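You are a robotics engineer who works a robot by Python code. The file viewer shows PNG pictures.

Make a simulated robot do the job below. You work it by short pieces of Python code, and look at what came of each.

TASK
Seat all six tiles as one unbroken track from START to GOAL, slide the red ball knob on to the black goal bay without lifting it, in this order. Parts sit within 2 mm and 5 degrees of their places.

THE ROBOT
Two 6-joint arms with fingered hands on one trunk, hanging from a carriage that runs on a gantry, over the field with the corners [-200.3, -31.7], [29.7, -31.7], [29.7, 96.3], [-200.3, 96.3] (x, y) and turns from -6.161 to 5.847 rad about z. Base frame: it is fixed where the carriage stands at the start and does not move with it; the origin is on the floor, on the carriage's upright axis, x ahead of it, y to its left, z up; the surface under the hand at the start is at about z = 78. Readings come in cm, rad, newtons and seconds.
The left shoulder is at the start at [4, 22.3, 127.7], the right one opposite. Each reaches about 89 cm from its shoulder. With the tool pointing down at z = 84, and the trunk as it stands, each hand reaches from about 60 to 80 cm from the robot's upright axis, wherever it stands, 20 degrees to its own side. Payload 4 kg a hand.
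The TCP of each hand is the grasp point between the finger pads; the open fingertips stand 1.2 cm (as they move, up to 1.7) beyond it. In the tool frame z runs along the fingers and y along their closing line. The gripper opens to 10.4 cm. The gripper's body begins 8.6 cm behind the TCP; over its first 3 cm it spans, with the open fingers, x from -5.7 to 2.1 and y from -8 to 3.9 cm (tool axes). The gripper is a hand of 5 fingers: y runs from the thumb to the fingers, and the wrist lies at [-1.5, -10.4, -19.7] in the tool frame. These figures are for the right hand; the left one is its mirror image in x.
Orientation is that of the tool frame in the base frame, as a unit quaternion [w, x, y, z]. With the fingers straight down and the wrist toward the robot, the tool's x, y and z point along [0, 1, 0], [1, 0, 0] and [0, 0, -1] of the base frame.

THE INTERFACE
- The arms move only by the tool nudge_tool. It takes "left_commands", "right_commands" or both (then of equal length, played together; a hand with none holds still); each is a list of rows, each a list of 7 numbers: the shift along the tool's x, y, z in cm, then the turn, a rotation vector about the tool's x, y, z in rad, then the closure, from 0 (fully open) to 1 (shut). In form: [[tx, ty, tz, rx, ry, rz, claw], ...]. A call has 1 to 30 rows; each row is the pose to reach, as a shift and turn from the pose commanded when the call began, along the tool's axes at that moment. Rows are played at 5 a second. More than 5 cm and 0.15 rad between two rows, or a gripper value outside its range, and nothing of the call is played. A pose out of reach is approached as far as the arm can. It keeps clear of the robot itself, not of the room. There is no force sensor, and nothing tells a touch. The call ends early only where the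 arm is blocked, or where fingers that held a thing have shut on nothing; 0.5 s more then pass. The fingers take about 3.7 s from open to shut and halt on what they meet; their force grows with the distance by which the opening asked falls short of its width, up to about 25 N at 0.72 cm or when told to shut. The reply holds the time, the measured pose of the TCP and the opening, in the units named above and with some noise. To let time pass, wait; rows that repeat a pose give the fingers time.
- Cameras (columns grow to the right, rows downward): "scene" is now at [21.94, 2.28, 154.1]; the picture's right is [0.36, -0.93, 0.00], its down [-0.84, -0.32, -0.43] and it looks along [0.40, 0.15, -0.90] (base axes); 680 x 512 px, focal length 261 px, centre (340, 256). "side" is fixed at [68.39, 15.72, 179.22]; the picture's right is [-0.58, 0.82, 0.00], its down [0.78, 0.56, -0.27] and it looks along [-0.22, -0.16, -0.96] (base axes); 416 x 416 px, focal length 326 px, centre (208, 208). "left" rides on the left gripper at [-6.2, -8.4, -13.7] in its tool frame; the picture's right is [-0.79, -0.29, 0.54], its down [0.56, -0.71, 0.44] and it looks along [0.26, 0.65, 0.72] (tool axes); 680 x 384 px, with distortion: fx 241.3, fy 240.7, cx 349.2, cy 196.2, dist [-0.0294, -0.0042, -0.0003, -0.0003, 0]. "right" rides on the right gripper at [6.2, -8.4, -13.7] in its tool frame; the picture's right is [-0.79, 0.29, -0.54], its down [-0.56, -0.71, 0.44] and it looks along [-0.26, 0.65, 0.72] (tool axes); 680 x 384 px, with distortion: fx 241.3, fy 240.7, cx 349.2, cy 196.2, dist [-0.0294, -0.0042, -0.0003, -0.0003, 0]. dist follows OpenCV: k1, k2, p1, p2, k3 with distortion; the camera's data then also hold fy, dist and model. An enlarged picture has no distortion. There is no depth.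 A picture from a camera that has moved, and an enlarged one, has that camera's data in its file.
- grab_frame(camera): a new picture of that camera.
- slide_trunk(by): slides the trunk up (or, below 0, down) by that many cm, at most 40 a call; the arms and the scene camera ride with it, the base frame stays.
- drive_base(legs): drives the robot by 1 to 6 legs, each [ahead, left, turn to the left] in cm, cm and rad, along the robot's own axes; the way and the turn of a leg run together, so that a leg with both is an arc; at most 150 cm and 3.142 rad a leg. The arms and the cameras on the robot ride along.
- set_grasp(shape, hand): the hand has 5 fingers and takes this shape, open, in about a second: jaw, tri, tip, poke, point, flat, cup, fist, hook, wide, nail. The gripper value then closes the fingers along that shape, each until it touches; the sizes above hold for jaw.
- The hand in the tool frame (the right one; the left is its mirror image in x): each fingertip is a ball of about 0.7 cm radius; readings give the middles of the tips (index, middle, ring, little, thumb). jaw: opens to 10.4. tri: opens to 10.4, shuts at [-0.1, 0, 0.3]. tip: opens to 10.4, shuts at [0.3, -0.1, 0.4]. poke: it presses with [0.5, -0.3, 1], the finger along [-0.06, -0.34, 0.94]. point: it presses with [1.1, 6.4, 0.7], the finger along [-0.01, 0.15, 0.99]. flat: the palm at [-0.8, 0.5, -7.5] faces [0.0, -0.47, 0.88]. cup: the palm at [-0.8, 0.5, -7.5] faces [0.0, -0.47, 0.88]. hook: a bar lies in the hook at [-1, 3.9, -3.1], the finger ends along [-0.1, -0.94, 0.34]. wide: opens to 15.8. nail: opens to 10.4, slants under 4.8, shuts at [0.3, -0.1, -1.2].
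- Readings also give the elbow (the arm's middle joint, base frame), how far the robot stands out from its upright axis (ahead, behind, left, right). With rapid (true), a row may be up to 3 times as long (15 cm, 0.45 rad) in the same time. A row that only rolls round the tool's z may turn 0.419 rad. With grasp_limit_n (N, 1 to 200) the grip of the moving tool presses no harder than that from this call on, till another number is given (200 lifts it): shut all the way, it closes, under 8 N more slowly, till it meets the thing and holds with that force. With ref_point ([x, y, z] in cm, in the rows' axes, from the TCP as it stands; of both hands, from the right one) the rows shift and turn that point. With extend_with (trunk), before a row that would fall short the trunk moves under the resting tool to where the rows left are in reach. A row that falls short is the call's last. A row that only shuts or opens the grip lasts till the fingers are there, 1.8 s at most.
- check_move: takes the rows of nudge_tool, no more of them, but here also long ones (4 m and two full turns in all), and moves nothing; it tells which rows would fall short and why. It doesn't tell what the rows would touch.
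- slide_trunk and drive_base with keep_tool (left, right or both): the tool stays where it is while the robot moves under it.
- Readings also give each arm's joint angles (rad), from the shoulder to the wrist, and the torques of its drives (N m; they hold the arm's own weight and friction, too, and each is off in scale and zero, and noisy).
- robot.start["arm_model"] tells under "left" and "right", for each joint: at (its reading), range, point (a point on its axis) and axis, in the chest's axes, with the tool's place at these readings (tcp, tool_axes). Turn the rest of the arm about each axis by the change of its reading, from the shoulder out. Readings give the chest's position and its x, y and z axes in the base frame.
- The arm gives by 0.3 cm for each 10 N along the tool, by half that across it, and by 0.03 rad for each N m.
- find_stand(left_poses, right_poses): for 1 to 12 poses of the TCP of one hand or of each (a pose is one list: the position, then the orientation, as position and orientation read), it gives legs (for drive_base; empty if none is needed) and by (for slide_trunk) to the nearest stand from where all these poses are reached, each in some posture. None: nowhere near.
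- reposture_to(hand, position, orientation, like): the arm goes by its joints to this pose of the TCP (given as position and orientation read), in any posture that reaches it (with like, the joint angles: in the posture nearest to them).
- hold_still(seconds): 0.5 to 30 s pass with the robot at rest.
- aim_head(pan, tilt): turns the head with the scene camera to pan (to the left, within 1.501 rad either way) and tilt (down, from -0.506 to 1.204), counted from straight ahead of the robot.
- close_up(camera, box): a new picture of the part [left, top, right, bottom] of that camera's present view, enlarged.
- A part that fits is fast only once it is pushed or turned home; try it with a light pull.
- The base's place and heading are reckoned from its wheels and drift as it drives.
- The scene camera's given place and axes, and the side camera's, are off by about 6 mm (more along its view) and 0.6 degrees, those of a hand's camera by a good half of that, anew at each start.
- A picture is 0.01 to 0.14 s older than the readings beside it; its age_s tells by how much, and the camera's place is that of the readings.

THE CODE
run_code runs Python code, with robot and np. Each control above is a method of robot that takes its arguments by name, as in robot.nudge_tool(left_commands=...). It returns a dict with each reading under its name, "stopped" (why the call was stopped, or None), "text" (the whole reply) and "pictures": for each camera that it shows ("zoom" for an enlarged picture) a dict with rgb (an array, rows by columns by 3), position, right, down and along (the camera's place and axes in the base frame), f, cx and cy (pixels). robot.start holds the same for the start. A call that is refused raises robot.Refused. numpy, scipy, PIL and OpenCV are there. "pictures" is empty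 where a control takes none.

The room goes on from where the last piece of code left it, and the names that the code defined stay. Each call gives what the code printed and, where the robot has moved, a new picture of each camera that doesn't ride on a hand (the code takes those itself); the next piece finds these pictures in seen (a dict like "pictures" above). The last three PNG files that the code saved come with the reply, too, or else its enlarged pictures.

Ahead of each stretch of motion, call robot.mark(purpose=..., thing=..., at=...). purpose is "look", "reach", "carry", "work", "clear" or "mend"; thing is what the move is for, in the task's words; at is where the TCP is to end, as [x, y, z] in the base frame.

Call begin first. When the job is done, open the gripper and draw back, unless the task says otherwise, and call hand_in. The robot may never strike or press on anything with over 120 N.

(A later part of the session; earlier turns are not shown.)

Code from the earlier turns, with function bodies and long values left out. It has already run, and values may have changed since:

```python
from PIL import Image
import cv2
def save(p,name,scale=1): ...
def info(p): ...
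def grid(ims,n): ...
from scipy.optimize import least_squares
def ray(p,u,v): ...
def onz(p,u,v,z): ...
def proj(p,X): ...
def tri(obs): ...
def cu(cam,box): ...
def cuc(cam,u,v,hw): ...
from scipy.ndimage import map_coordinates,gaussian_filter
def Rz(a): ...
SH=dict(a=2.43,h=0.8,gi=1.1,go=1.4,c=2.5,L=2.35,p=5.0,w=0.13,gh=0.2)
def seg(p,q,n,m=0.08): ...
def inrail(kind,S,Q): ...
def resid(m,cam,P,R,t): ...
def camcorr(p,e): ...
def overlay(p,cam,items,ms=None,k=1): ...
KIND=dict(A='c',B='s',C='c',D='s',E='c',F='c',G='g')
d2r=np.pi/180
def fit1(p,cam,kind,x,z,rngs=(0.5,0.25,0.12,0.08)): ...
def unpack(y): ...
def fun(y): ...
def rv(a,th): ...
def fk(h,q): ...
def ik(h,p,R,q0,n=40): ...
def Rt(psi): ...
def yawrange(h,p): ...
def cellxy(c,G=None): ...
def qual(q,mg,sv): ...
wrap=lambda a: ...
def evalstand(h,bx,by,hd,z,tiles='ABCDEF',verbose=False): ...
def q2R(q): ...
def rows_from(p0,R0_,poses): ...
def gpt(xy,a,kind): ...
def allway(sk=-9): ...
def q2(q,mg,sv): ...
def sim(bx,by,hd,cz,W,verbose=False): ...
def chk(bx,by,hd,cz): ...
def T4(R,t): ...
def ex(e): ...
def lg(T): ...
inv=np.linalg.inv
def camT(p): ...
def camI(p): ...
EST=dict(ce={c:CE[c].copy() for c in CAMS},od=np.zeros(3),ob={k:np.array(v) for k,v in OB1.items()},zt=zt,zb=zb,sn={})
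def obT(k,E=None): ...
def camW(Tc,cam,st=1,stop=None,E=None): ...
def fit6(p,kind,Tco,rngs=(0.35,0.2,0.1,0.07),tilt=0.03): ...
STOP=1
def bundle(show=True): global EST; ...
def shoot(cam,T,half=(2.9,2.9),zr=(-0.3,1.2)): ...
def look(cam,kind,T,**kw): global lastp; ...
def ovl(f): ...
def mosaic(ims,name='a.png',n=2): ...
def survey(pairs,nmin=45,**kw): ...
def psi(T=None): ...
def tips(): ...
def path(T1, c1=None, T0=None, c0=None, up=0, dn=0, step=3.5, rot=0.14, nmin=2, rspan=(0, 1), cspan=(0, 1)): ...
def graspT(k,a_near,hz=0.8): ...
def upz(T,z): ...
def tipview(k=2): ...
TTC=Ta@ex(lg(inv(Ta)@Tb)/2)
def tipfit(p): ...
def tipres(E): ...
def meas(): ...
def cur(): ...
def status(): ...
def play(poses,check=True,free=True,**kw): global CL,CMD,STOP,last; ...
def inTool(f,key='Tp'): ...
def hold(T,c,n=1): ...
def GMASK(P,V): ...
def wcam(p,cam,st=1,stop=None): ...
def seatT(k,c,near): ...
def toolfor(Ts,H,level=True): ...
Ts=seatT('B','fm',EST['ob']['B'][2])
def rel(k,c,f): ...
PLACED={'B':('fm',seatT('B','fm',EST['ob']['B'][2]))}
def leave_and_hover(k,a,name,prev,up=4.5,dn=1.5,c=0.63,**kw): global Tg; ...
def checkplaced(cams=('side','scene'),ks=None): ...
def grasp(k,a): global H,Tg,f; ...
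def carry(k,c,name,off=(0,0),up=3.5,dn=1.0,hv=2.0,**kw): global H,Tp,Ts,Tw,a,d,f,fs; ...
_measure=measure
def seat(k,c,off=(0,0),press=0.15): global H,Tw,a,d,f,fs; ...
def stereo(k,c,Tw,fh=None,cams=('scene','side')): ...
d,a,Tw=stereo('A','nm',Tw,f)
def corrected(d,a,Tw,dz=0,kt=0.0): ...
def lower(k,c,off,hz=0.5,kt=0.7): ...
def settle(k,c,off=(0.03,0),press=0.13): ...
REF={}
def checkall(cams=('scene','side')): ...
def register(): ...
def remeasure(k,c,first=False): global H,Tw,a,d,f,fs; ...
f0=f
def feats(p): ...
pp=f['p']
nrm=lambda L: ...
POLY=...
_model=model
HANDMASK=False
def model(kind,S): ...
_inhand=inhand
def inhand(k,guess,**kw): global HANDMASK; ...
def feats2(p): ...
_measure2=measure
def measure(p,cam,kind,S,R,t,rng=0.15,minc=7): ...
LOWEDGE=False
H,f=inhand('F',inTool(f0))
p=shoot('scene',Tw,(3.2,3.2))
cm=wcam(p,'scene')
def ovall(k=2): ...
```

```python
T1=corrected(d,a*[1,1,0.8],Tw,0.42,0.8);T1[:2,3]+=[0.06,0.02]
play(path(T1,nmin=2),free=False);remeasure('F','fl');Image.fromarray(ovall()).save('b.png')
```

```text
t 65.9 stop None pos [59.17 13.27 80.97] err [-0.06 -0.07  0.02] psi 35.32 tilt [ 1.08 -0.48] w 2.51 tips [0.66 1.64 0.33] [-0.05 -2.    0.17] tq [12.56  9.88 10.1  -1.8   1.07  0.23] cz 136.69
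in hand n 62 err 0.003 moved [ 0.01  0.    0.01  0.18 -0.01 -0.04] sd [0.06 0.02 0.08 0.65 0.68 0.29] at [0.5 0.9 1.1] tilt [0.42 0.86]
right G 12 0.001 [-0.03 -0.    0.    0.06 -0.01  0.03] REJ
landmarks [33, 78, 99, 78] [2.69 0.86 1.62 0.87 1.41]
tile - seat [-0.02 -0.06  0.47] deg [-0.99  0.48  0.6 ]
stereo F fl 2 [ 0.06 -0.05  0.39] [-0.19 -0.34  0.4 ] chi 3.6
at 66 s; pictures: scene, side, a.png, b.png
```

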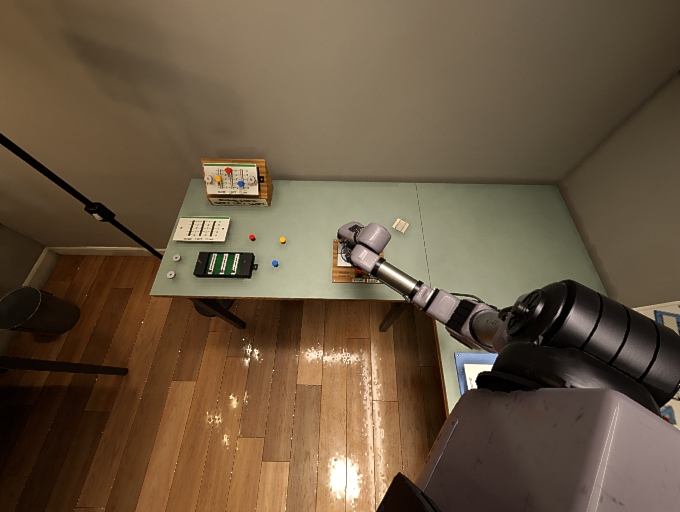

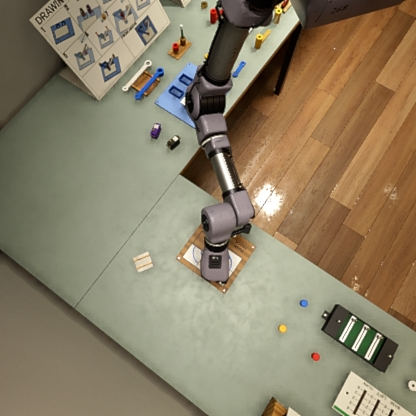

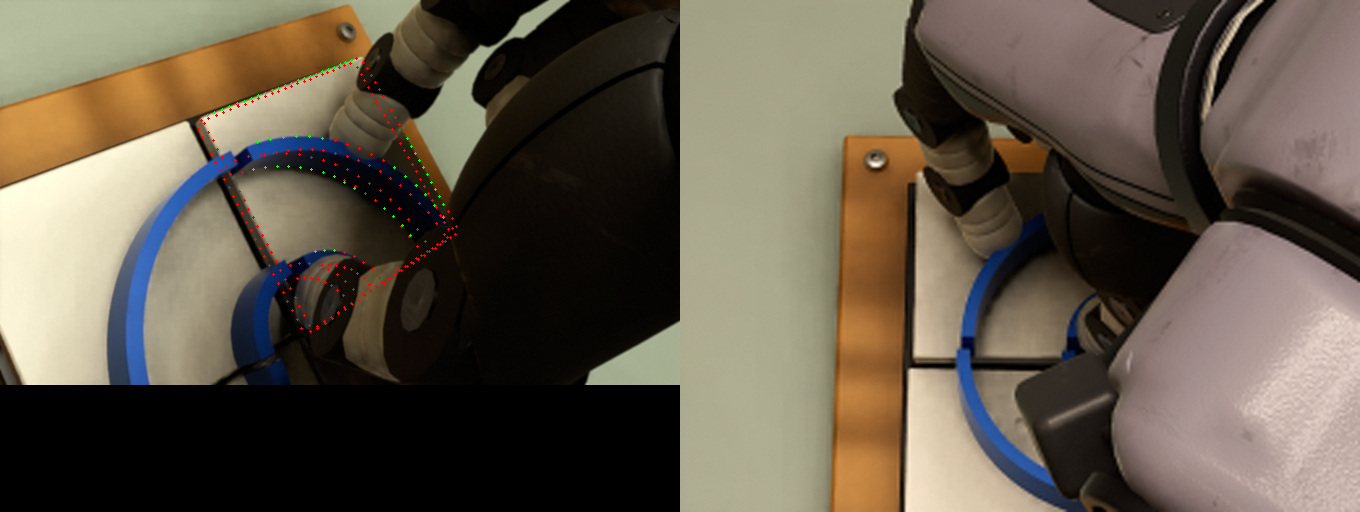

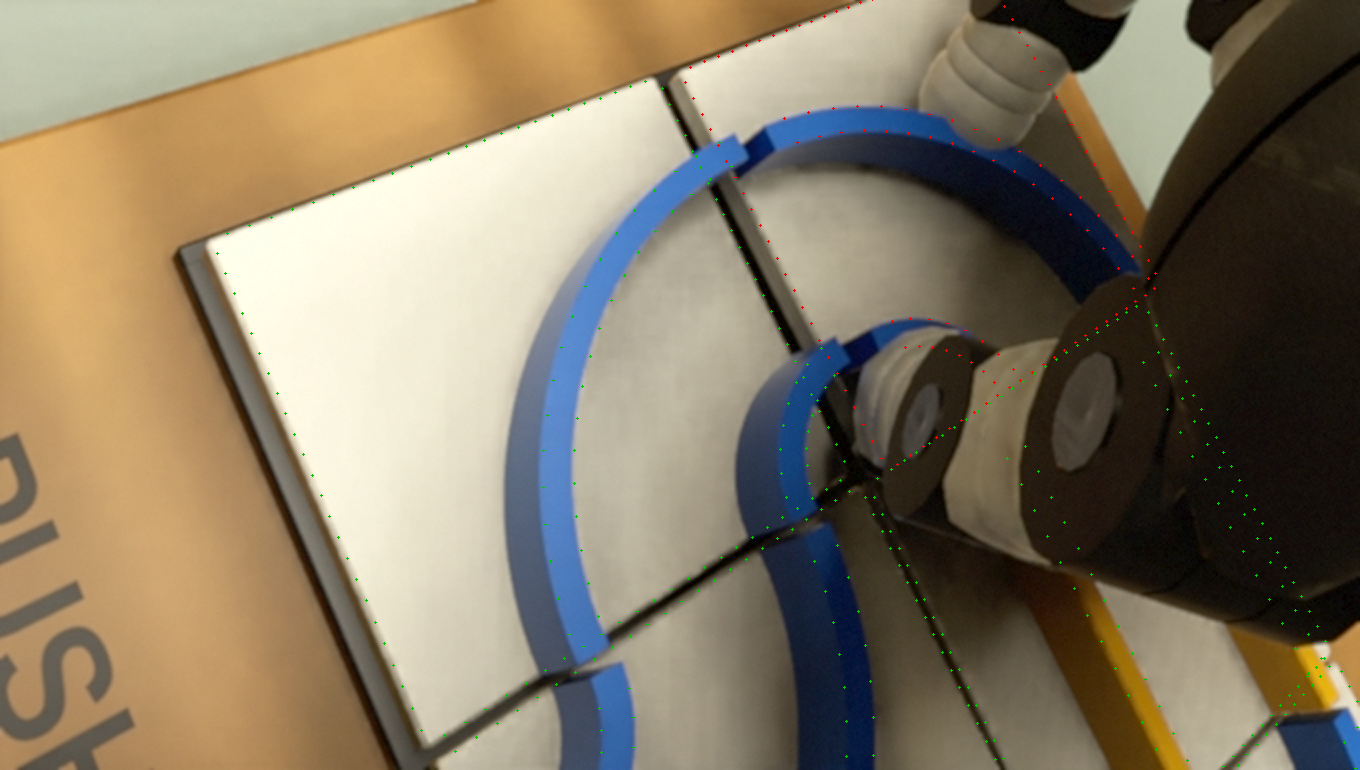

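```python
d=np.array([0.01,-0.055,0.44]);a[2]=0.5*d2r
settle('F','fl',(0.04,0.01));Image.fromarray(ovall()).save('b.png')
```

```text
t 66.8 stop None pos [59.3  13.38 80.53] err [ 0.04 -0.04  0.15] psi 34.78 tilt [1.05 0.01] w 2.5 tips [0.66 1.64 0.33] [-0.05 -2.    0.17] tq [12.14  9.52  7.41 -1.3   0.94  0.1 ] cz 136.69
in hand n 61 err 0.002 moved [ 0.01  0.01 -0.   -0.24 -0.44  0.16] sd [0.07 0.02 0.08 0.69 0.67 0.28] at [0.49 0.89 1.1 ] tilt [0.87 0.62]
right G 12 0.001 [ 0.09 -0.    0.02 -0.04  0.01 -0.04] REJ
landmarks [33, 75, 92, 73] [2.66 0.98 1.35 1.1  1.42]
tile - seat [0.05 0.05 0.02] deg [-0.26  0.97  0.25]
stereo F fl 2 [ 0.17  0.07 -0.1 ] [0.52 0.25 0.09] chi 2.8
at 67 s; pictures: scene, side, a.png, b.png
```

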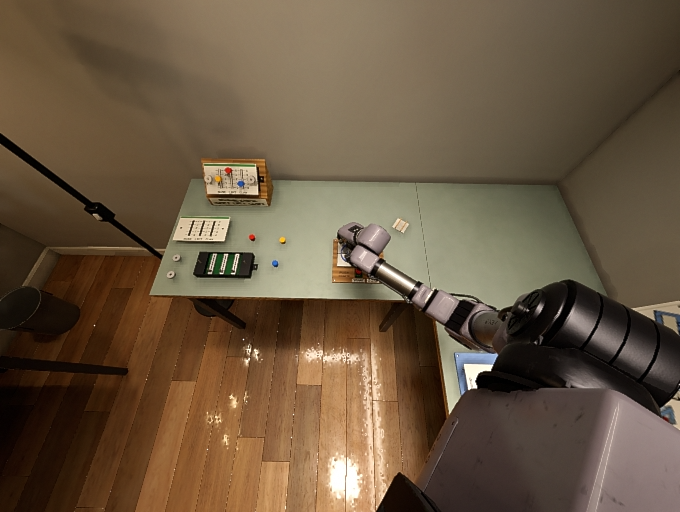

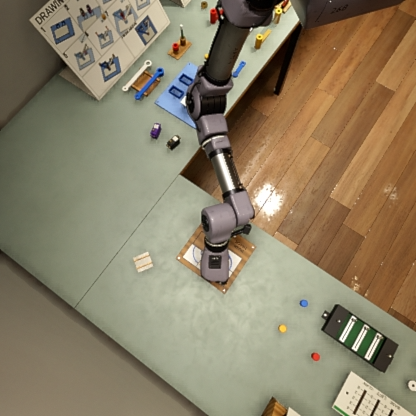

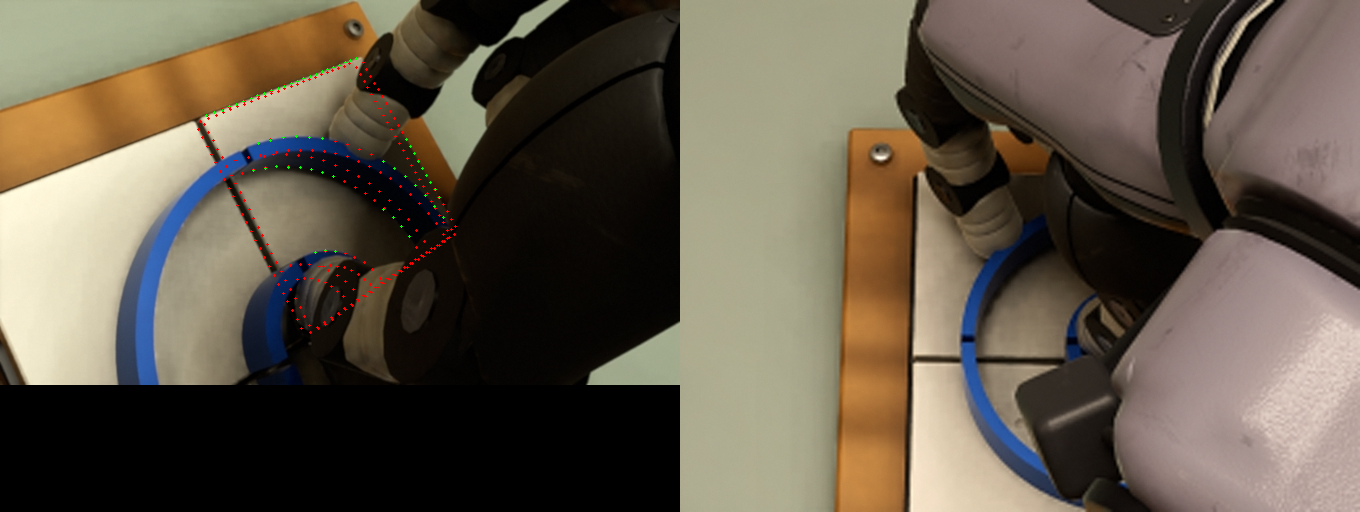

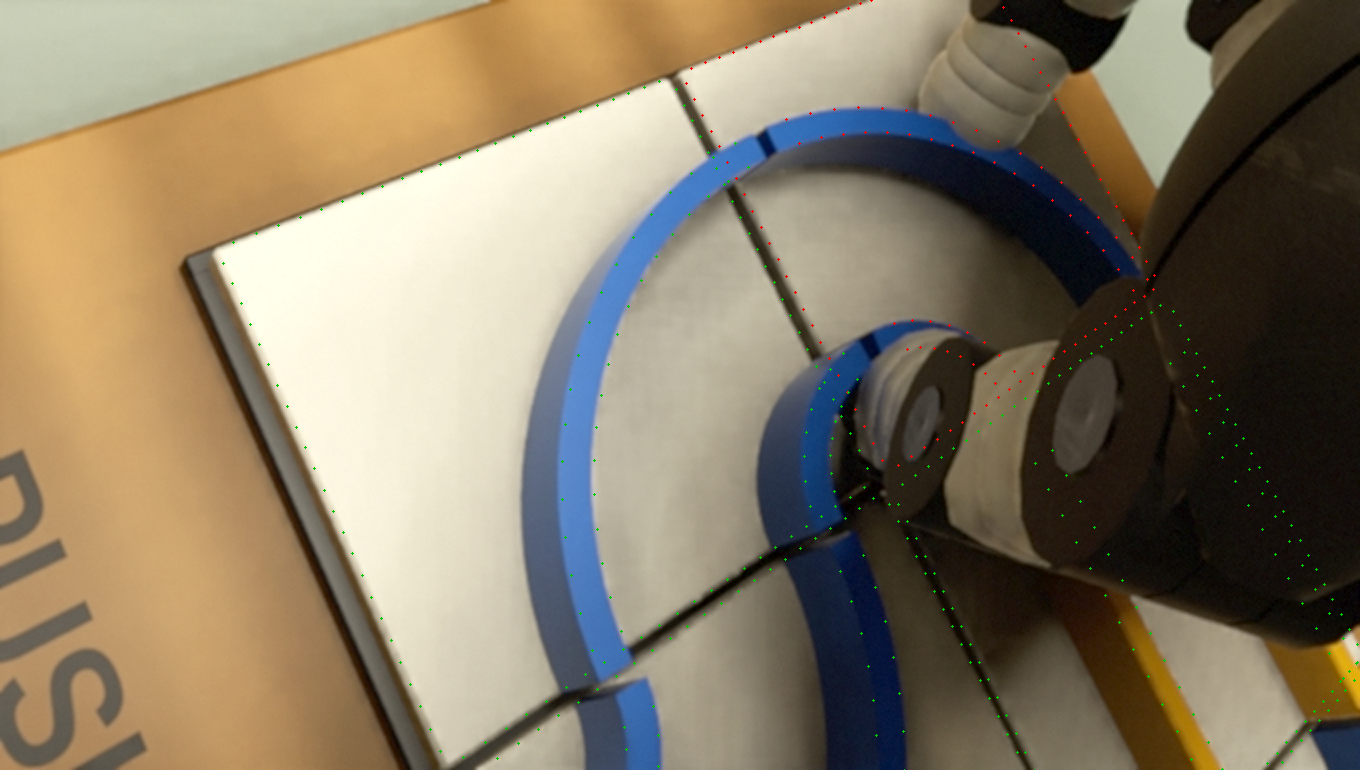

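```python
PLACED['F']=('fl',Ts)
leave_and_hover('D',58,'straight tile','curved tile',up=4.0,dn=1.0,c=0.68)
fs=survey([('right','D')],nmin=40);bundle()
mosaic([ovl(x) for x in fs]+checkall())
```

```text
t 68.3 stop None pos [59.35 13.38 80.52] err [ 0.09 -0.04  0.13] psi 34.79 tilt [ 1.11 -0.02] w 3.59 tips [0.67 2.15 0.33] [-0.02 -2.4   0.28] tq [10.16  9.07  8.   -1.03  0.48  0.14] cz 136.69
t 70.8 stop None pos [70.7  -7.32 82.89] err [ 0.09  0.11 -0.05] psi 48.07 tilt [-0.02  0.14] w 3.89 tips [0.82 2.56 0.38] [ 0.02 -2.71  0.31] tq [ 7.78 22.67  4.94 -1.15  0.9   0.14] cz 136.69
right D 51 0.004 [ 0.09  0.1  -0.02  0.77 -0.18  0.14] 
chi [0.64 1.22 1.42 0.67 1.33 1.36 1.04 1.26 0.57 1.31 1.44 0.97 1.3  1.47] od [-0.01 -0.04  0.01] ceR [-0.53  0.11 -0.9  -0.73 -0.14 -0.79]
{'A': (array([48.81, 30.91]), 115.0), 'B': (array([66.84, 20.07]), -77.2), 'C': (array([76.67,  8.61]), -38.9), 'D': (array([70.27, -7.3 ]), -32.1), 'E': (array([58.37, -7.07]), -64.3), 'F': (array([ 48.41, -10.01]), -74.3), 'G': (array([57.18,  9.23]), 0.0)} 78.79 78.8 sd [0.02 0.02 0.   0.1  0.1 ]
scene n 95 grid 56 [-0.01  0.02]; side n 100 grid 48 [ 0.02 -0.04]; stereo B fm 2 [ 0.07 -0.05 -0.02] [ 0.   -0.38 -0.01] chi 4.1
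scene n 99 grid 56 [-0.01  0.02]; side n 95 grid 48 [ 0.02 -0.04]; stereo C fr 2 [ 0.07 -0.06 -0.06] [0.4  0.2  0.02] chi 3.1
scene n 105 grid 56 [-0.01  0.02]; side n 119 grid 48 [ 0.02 -0.04]; stereo E nl 2 [ 0.01 -0.01 -0.05] [-0.32  0.13 -1.15] chi 3.0
scene n 93 grid 56 [-0.01  0.02]; side n 96 grid 48 [ 0.02 -0.04]; stereo A nm 2 [ 0.05 -0.04 -0.07] [0.22 0.14 0.22] chi 2.9
scene n 106 grid 56 [-0.01  0.02]; side n 115 grid 48 [ 0.02 -0.04]; stereo F fl 2 [ 0.08  0.05 -0.04] [ 0.28  0.48 -0.03] chi 3.2
at 71 s; pictures: scene, side, a.png
```

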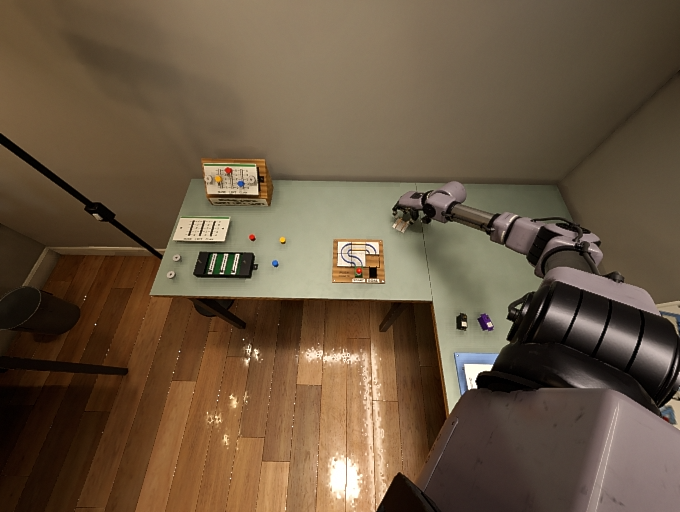

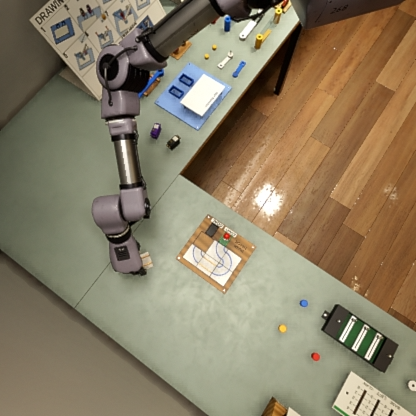

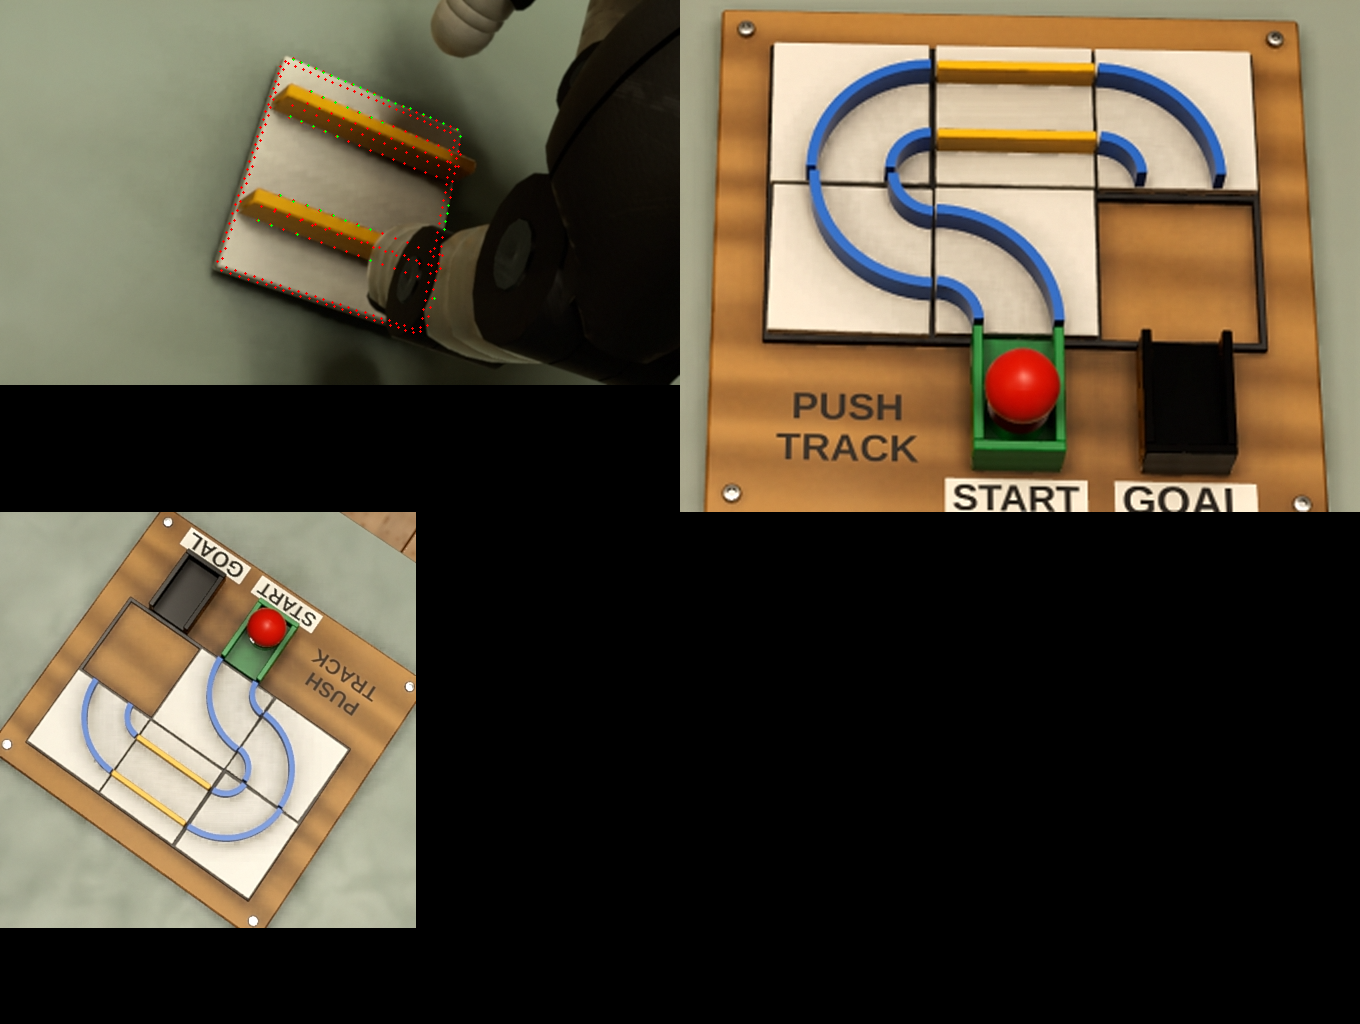

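```python
def ballobs(cam,X,half=2.0):
    p=shoot(cam,T4(np.eye(3),X),(half,half),(-2.5,1.5));c=wcam(p,cam,1,STOP);im=gaussian_filter(p['rgb'].astype(float),(.7,.7,0));return p,c,im
def ballfit(cams,X,r=1.15):
    ob=[ballobs(cam,X) for cam in cams];X=np.array(X,float)
    for rng in(0.5,0.25,0.12):
        RS=[]
        for p,c,im in ob:
            dd=X-c['position'];dd/=np.linalg.norm(dd);e1=np.cross(dd,[0,0,1.]);e1/=np.linalg.norm(e1);e2=np.cross(e1,dd);rr=np.linspace(r-rng,r+rng,41)
            for t in np.linspace(-25,205,36)*d2r:
                q=proj(c,X+rr[:,None]*(e1*np.cos(t)+e2*np.sin(t)));v=np.stack([map_coordinates(im[...,j],[q[:,1]-.5,q[:,0]-.5],order=1) for j in range(3)],1)
                g=-np.gradient(v[:,0]-2*v[:,1]);RS.append(ray(c,*q[g.argmax()]))
        O=np.array([x[0] for x in RS]);D=np.array([x[1] for x in RS])
        s=least_squares(lambda y:np.linalg.norm(np.cross(y[:3]-O,D),axis=1)-y[3],np.r_[X,r],loss='cauchy',f_scale=0.03);X,r=s.x[:3],s.x[3]
    print('ball',X,round(r,3),np.median(abs(s.fun)));return X,r
BALL,RB=ballfit(['scene','side'],[49.6,9.2,81.7])
ims=[];BAY={}
for cam in('scene','side'):
    p=shoot(cam,T4(np.eye(3),[50,6.7,79.5]),(2.6,4.4));BAY[cam]=wcam(p,cam);im=cv2.resize((255*(p['rgb']/255.)**0.55).astype('uint8'),None,fx=2,fy=2,interpolation=cv2.INTER_CUBIC)
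    for y in(4.23,9.23):
        for x in np.arange(47.5,52.6,0.5):
            for dy in(-1.2,1.2):
                u,v=proj(BAY[cam],[x,y+dy,80.4])*2;cv2.circle(im,(int(u),int(v)),2 if x%1==0 else 1,(255,255,0),-1)
    Image.fromarray(im).save(cam+'_bay.png')
grasp('D',58);f0=f
carry('D','nr','straight tile',off=(0.02,-0.12),hv=1.9,up=3.8,dn=1.2)
remeasure('D','nr',True)
```

```text
ball [49.59  9.23 81.63] 1.079 0.012087802463479291
local [ 0.08 -0.02 -0.09]
t 73.4 stop None pos [70.6  -7.41 79.93] err [-0.07  0.03 -0.01] psi 47.9 tilt [-0.02 -0.04] w 2.32 tips [0.75 1.75 0.38] [-0.17 -1.88  0.31] tq [ 8.34 22.81  4.8  -0.98  0.94  0.15] cz 136.69
in hand n 47 err 0.007 moved [-0.01  0.19 -0.25  0.94  0.19  3.27] sd [3.   0.06 0.12 0.55 4.43 2.37] at [0.44 0.02 1.4 ] tilt [-0.32 -0.91]
t 76.0 stop None pos [55.1   3.94 82.6 ] err [-0.03 -0.05 -0.13] psi 76.55 tilt [-0.01 -0.23] w 2.22 tips [0.75 1.75 0.38] [-0.03 -1.86  0.4 ] tq [ 6.91 16.74  6.86 -0.77  1.01  0.22] cz 136.69
in hand n 43 err 0.008 moved [ 0.39  0.04 -0.1  -0.39  1.73 -0.21] sd [0.29 0.07 0.13 0.57 4.27 2.42] at [0.07 0.16 1.5 ] tilt [ 1.89 -0.49]
right G 16 0.004 [-0.03  0.    0.02  0.31 -0.31  0.07] REJ
chi [0.64 1.22 1.42 0.67 1.33 1.36 1.04 1.26 0.57 1.31 1.44 0.97 1.3  1.47] od [-0.01 -0.04  0.01] ceR [-0.53  0.11 -0.9  -0.73 -0.14 -0.79]
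{'A': (array([48.81, 30.91]), 115.0), 'B': (array([66.84, 20.07]), -77.2), 'C': (array([76.67,  8.61]), -38.9), 'D': (array([70.27, -7.3 ]), -32.1), 'E': (array([58.37, -7.07]), -64.3), 'F': (array([ 48.41, -10.01]), -74.3), 'G': (array([57.18,  9.23]), 0.0)} 78.79 78.8 sd [0.02 0.02 0.   0.1  0.1 ]
tile - seat [ 0.31 -0.18  1.7 ] deg [ 0.33  2.   -0.42]
landmarks [68, 58] [0.57 1.08 1.04]
tile - seat [ 0.38 -0.2   1.72] deg [ 0.33  1.94 -0.46]
stereo D nr 1 [ 0.47 -0.18  1.69] [0.35 3.19 0.25] chi 0.0
at 76 s; pictures: scene, side, scene_bay.png, side_bay.png, a.png
```

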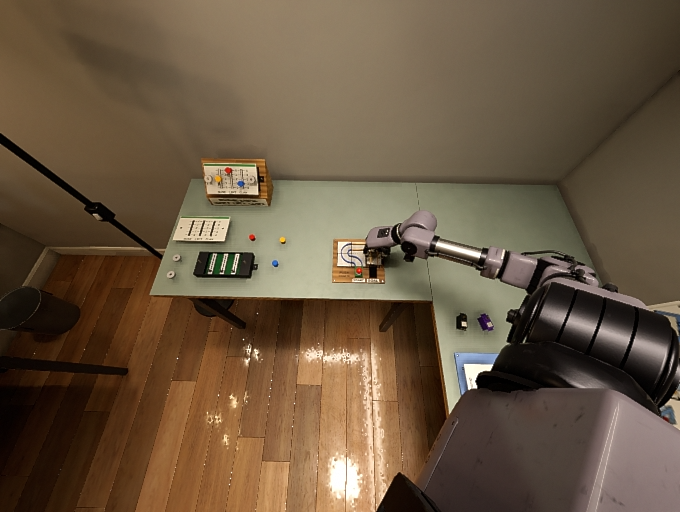

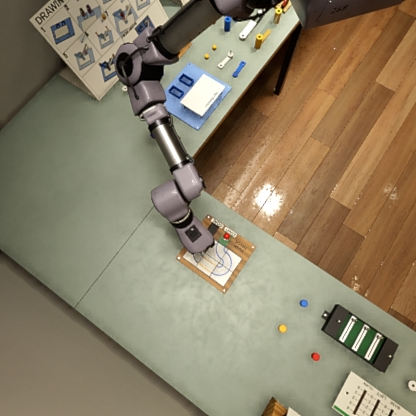

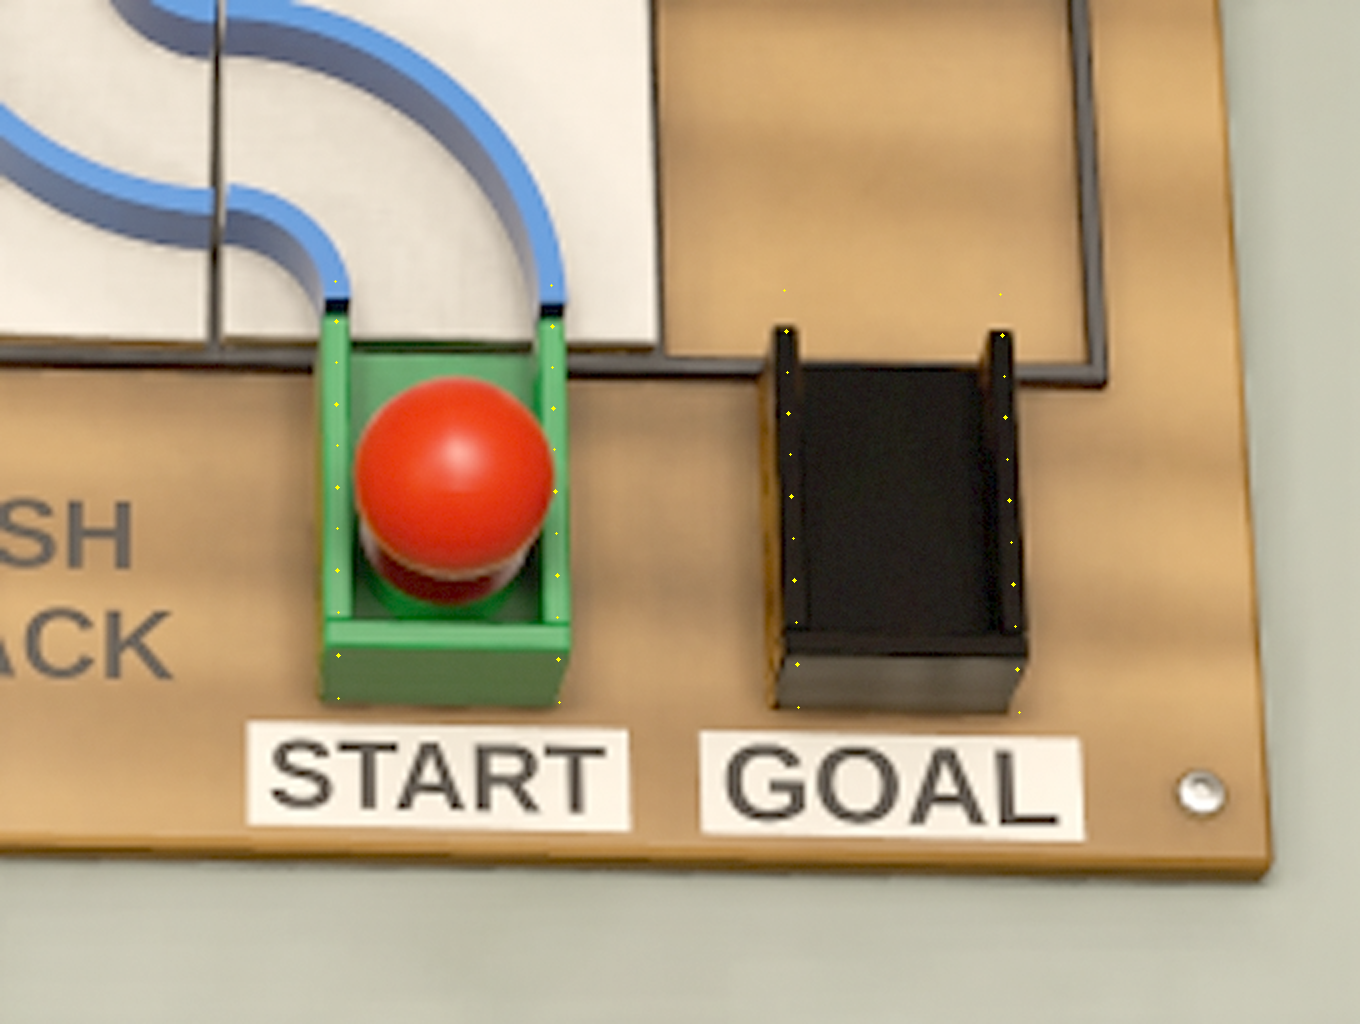

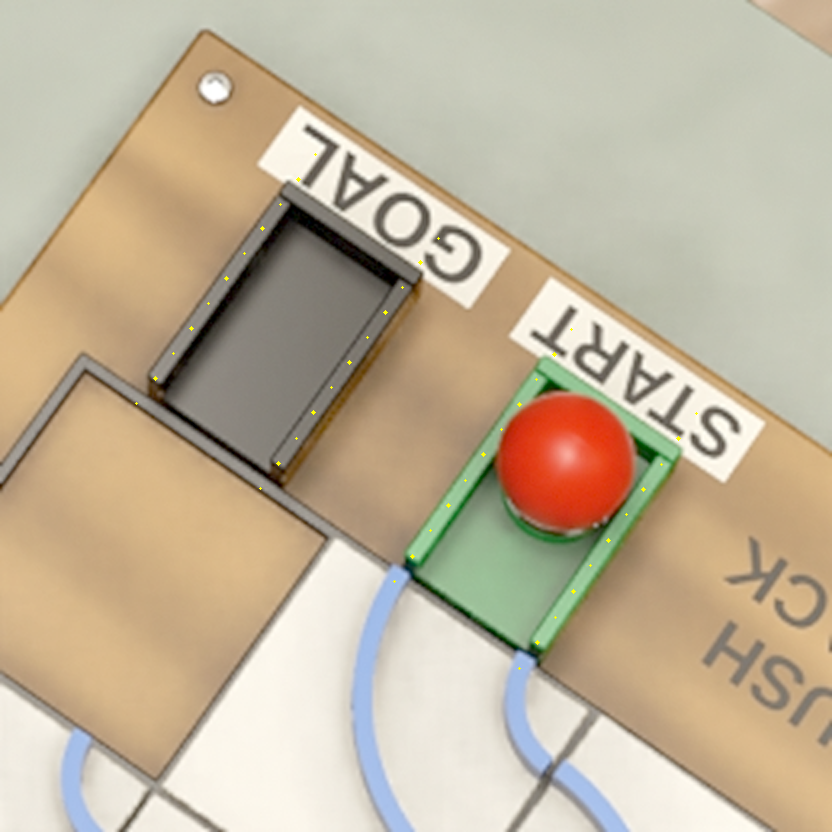

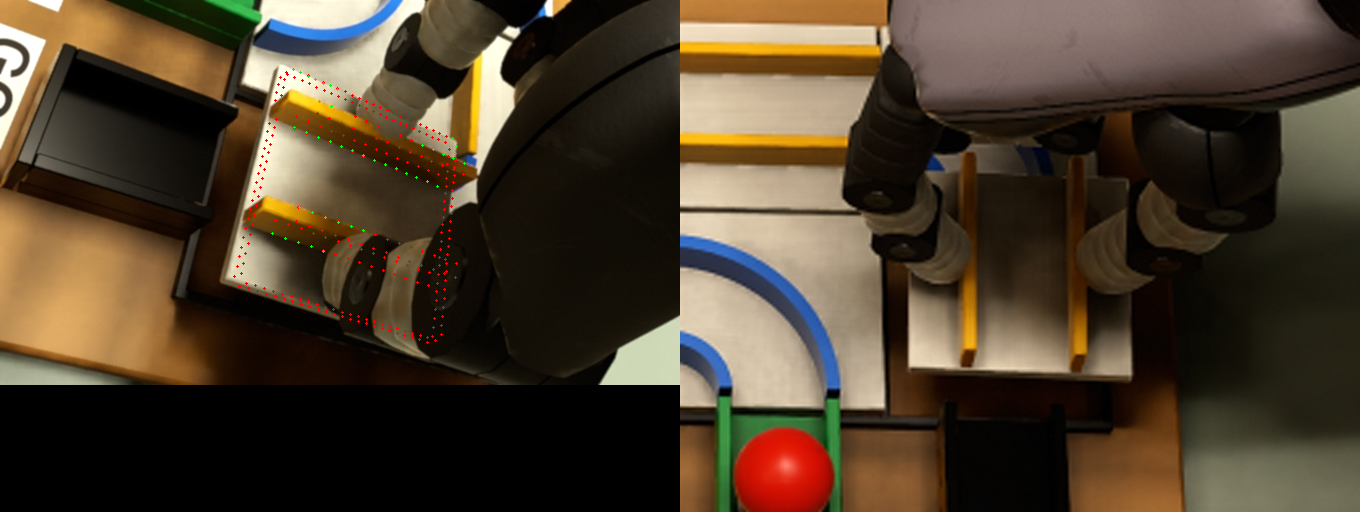

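```python
def model(kind,S):
    M=_model(kind,S)
    if kind=='g': return M
    i=M[3]==0;return [np.concatenate([M[0],M[0][i]-[0,0,0.4]]),np.concatenate([M[1],M[1][i]]),np.concatenate([M[2],M[2][i]]),np.concatenate([M[3],np.full(i.sum(),5)])]
ph=f['p'];ps_=shoot('scene',Tw,(3.3,3.3))
save(dict(rgb=255*(ph['rgb']/255.)**0.8),'a.png',2);save(dict(rgb=255*(ps_['rgb']/255.)**0.7),'b.png',2)
print(Tw)
```

```text
[[ 1.   -0.    0.06 55.16]
 [ 0.01  1.   -0.01  4.05]
 [-0.06  0.01  1.   81.11]
 [ 0.    0.    0.    1.  ]]
at 76 s; pictures: a.png, b.png
```

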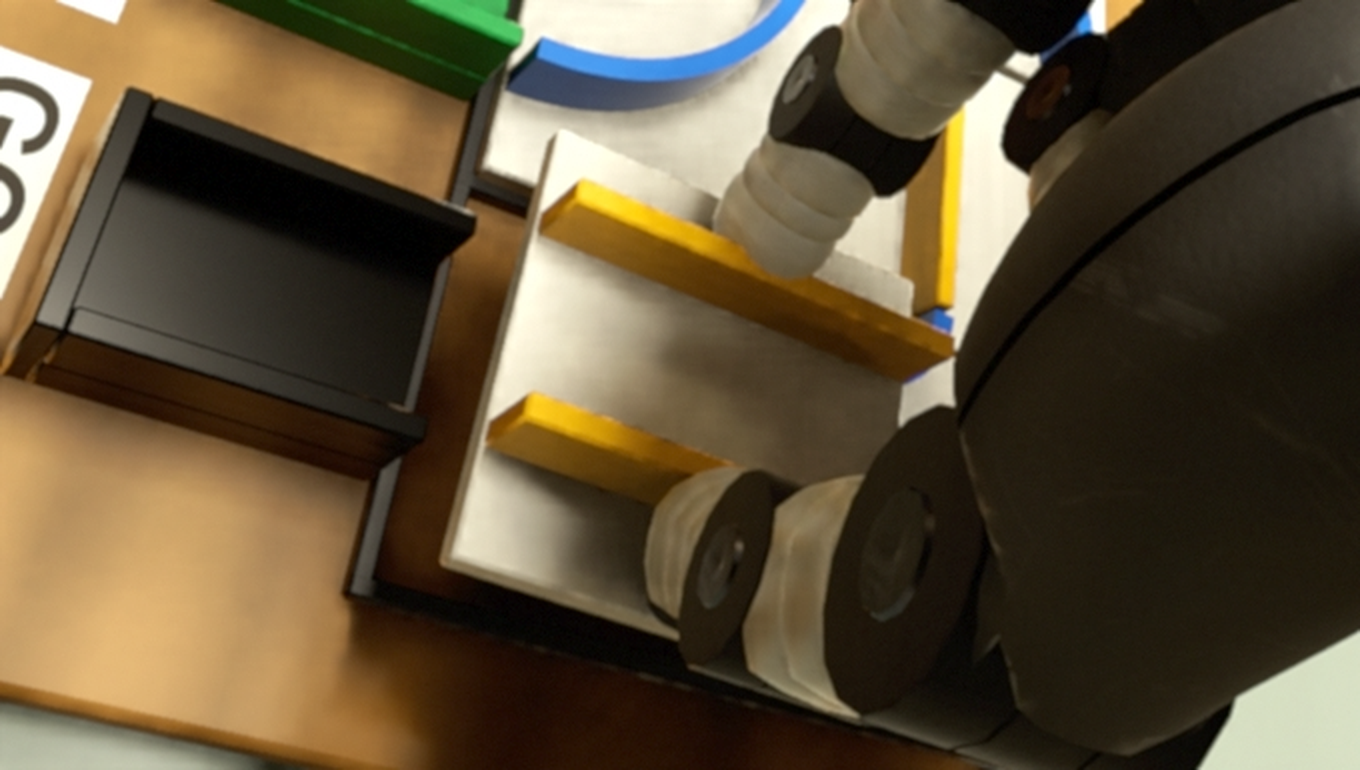

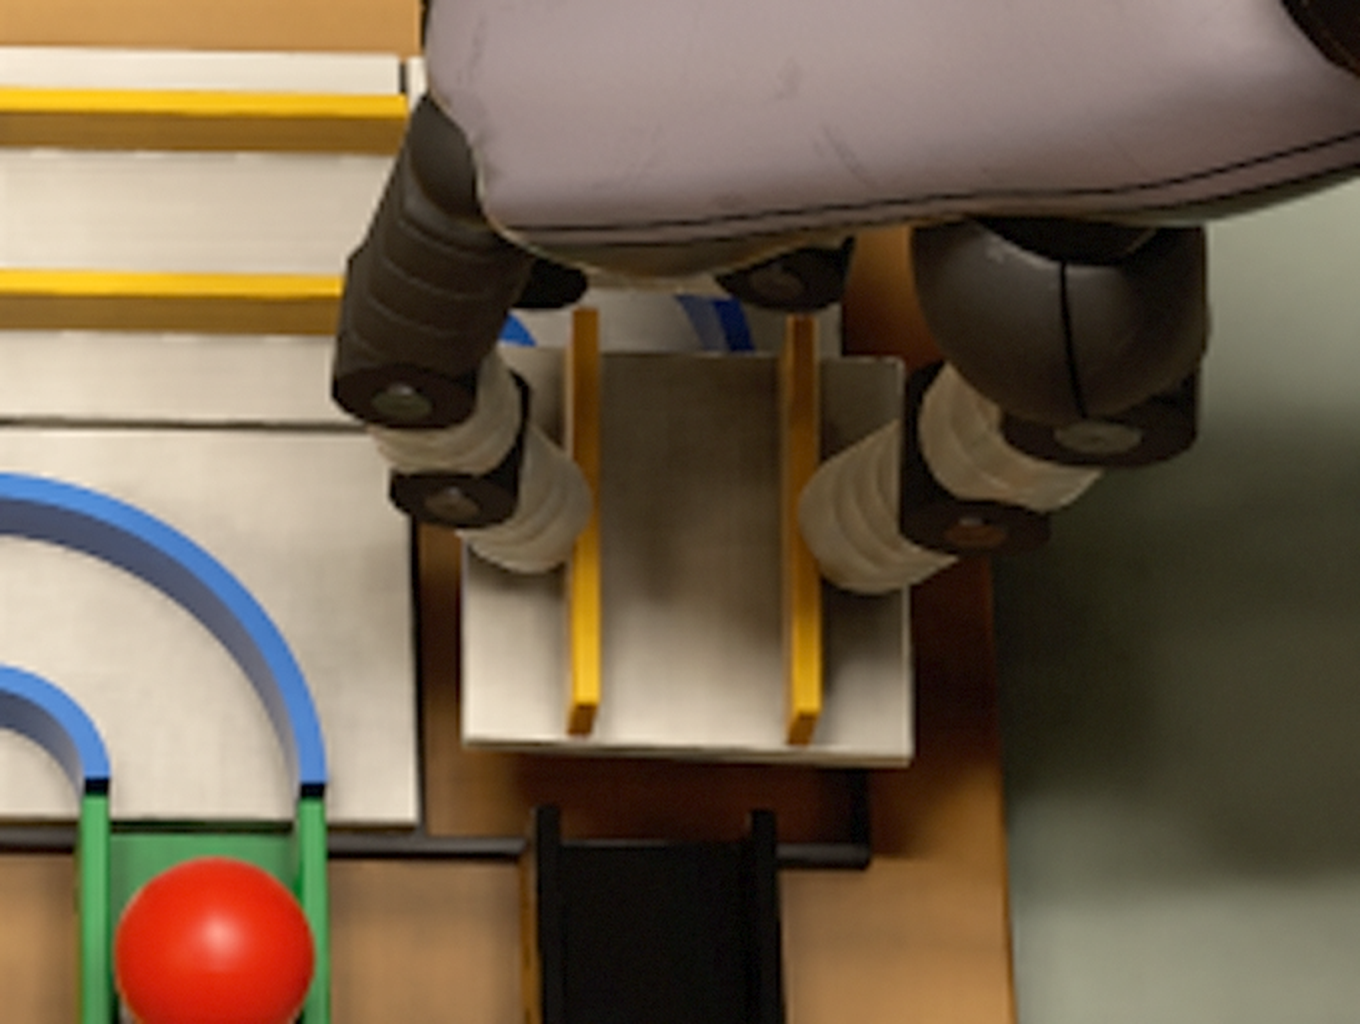

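```python
def mp(L):
    a_,gi,go=SH['a'],SH['gi'],SH['go']
    return np.array([(-a_,a_,0),(-a_,-a_,0),(a_,a_,0),(-L,go,1),(-L,-gi,1),(L,go,1),(L,gi,0),(-L,gi,0),(-L,-go,0)]),np.array([(-a_,a_,0),(-a_,-a_,0),(a_,-a_,0),(-L,1.2,1),(-L,-1.2,1),(L,1.2,1),(L,-1.2,1)])
uh=np.array([(560,129),(451,556),(913,279),(584,178),(534,391),(954,336),(901,380),(538,233),(485,446)])/2
us=np.array([(463,738),(913,754),(903,360),(587,701),(808,710),(586,308),(802,315)])/2
ch=wcam(ph,'right',1,STOP);cs_=wcam(ps_,'scene')
cor=np.array([[x,y,0,1] for x in(-SH['a'],SH['a']) for y in(-SH['a'],SH['a'])])@REF['A'].T;print('A corners in scene',proj(cs_,cor[:,:3])*2)
Tn=seatT('D','nr',0.0)
def ff(y,ws):
    T=Tn@ex(y[:6]);A_,B_=mp(y[6]);return np.r_[(proj(ch,A_@T[:3,:3].T+T[:3,3])-uh).ravel(),ws*(proj(cs_,B_@T[:3,:3].T+T[:3,3])-us).ravel()]
for ws in(0,1):
    r=least_squares(ff,[0,0,2,0,0,0,2.35],args=(ws,));print(r.x*[1,1,1,57.3,57.3,57.3,1],np.abs(r.fun).max())
Tw=Tn@ex(r.x[:6]);H=TTC@ex(EST['ce']['right'])@inv(camW(camT(ph),'right',1,STOP))@Tw;Hman=H.copy();print(H[:3,3])
LOWEDGE=True;remeasure('D','nr')
Image.fromarray(overlay(dict(rgb=255*(f['p']['rgb']/255.)**0.8),camI(f['p']),[('s',f['Tp'][:3,:3],f['Tp'][:3,3])],[f['m']],2)).save('b.png')
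```

```text
A corners in scene [[408.02 432.9 ]
 [420.17 820.11]
 [-17.61 426.04]
 [-15.66 813.01]]
[ 0.1  -0.31  1.95 -0.13 -0.37 -1.78  2.4 ] 1.3335459309588344
[ 0.09 -0.33  2.   -0.87 -0.4  -1.72  2.41] 1.8287926748290317
[ 0.32 -0.03  1.23]
in hand n 76 err 0.01 moved [ 0.13  0.04 -0.1   0.87  1.25  0.42] sd [0.03 0.03 0.06 0.46 0.51 0.27] at [0.2  0.03 1.33] tilt [ 0.78 -0.19]
right G 17 0.004 [-0.06 -0.03  0.14  0.5  -0.39  0.18] REJ
landmarks [68, 59] [0.68 1.09 1.07]
tile - seat [ 0.23 -0.29  1.9 ] deg [ 0.02  0.83 -1.3 ]
stereo D nr 1 [ 0.23 -0.29  1.89] [ 0.09  0.9  -1.25] chi 0.0
at 76 s; pictures: a.png, b.png
```

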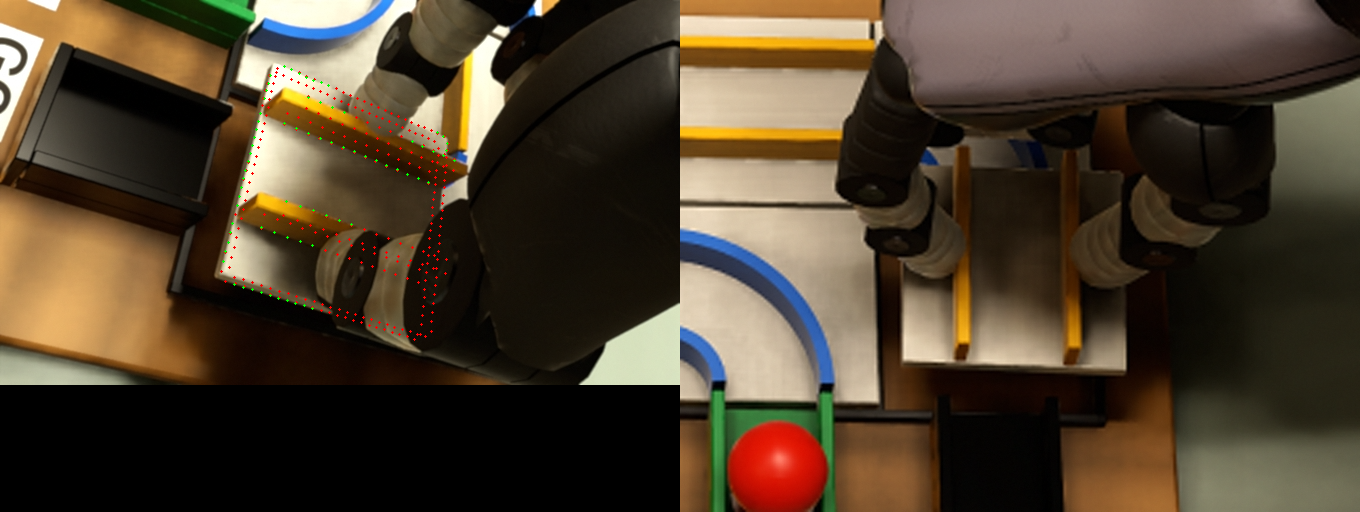

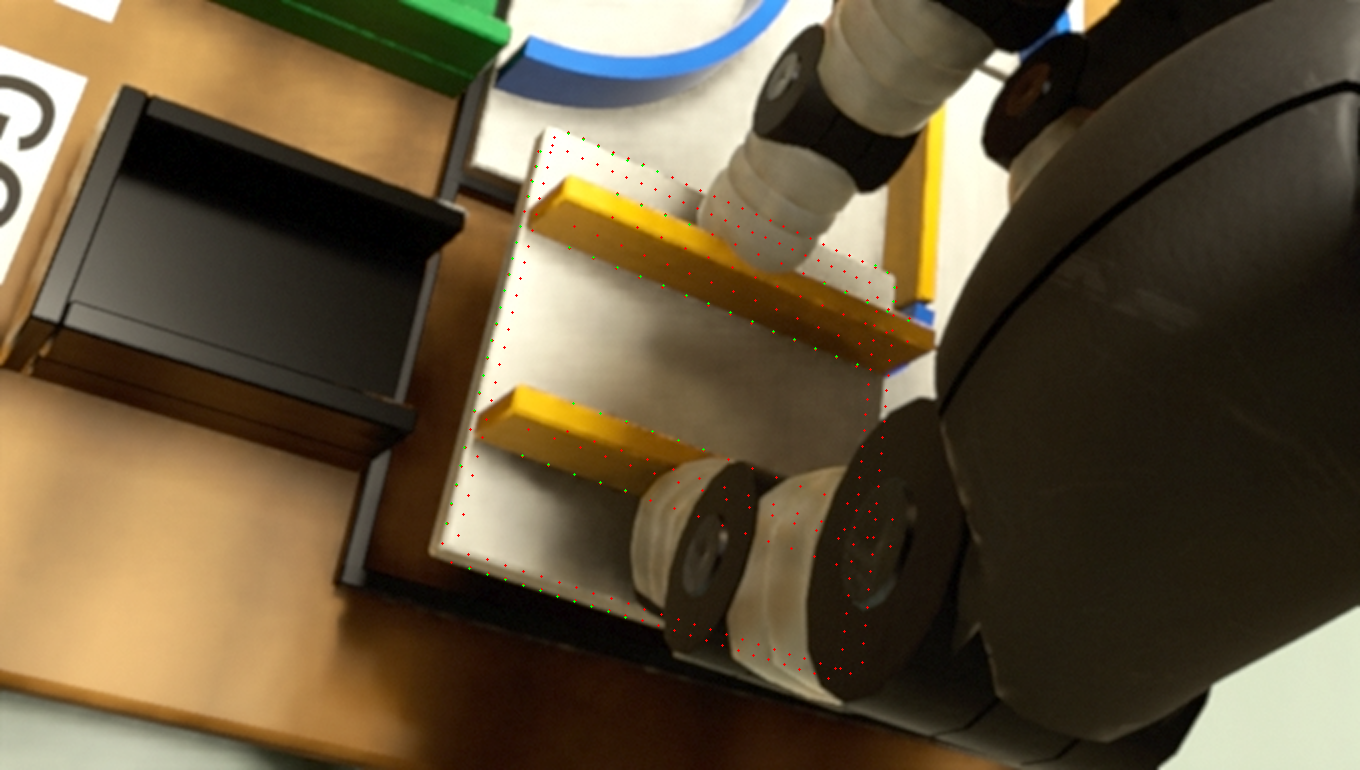

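```python
LOWEDGE=False;_measure3=measure
def measure(p,cam,kind,S,R,t,rng=0.15,minc=7):
    if kind=='s' and HANDMASK:
        m=_measure(p,cam,kind,S,R,t,min(rng,0.07),minc)
        return m[[not any(cv2.pointPolygonTest(Q,(float((x[1]-p['cx'])/p['f']*1000),float((x[2]-p['cy'])/p['f']*1000)),False)>0 for Q in POLY) for x in m]]
    return _measure3(p,cam,kind,S,R,t,rng,minc)
H=Hman.copy();remeasure('D','nr')
Tw=Tn@ex(r.x[:6]);d=Tw[:3,3]-Tn[:3,3];a=np.array([-0.5,-0.4,-1.7])*d2r;H=Hman.copy()
lower('D','nr',(0.03,-0.08),0.55)
Image.fromarray(ovall()).save('b.png')
```

```text
in hand n 49 err 0.006 moved [-0.02 -0.03  0.    0.32  0.03 -0.3 ] sd [0.04 0.05 0.08 0.64 0.53 0.29] at [ 0.33 -0.07  1.22] tilt [-0.43  0.39]
right G 17 0.003 [-0.06 -0.02  0.13  0.53 -0.43  0.18] REJ
landmarks [67, 60] [0.61 1.2  1.04]
tile - seat [ 0.07 -0.36  2.  ] deg [-0.54 -0.38 -2.03]
stereo D nr 1 [ 0.07 -0.35  2.  ] [-0.48 -0.29 -2.04] chi 0.0
t 77.1 stop None pos [54.95  4.2  81.18] err [-0.11 -0.02 -0.07] psi 78.49 tilt [-0.17  0.19] w 2.22 tips [0.75 1.75 0.38] [-0.03 -1.86  0.4 ] tq [ 6.9  15.79  7.05 -0.97  1.    0.17] cz 136.69
in hand n 51 err 0.007 moved [-0.03 -0.04  0.01  0.16  0.19 -0.28] sd [0.03 0.05 0.08 0.6  0.57 0.31] at [ 0.34 -0.08  1.21] tilt [0.01 0.19]
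right G 16 0.002 [-0.08 -0.07 -0.02  0.3  -0.27  0.23] REJ
landmarks [56, 52] [0.79 0.69 2.34]
tile - seat [-0.   -0.06  0.61] deg [-0.22 -0.12 -0.1 ]
stereo D nr 1 [ 0.   -0.05  0.6 ] [-0.09 -0.14 -0.07] chi 0.0
at 77 s; pictures: scene, side, a.png, b.png
```

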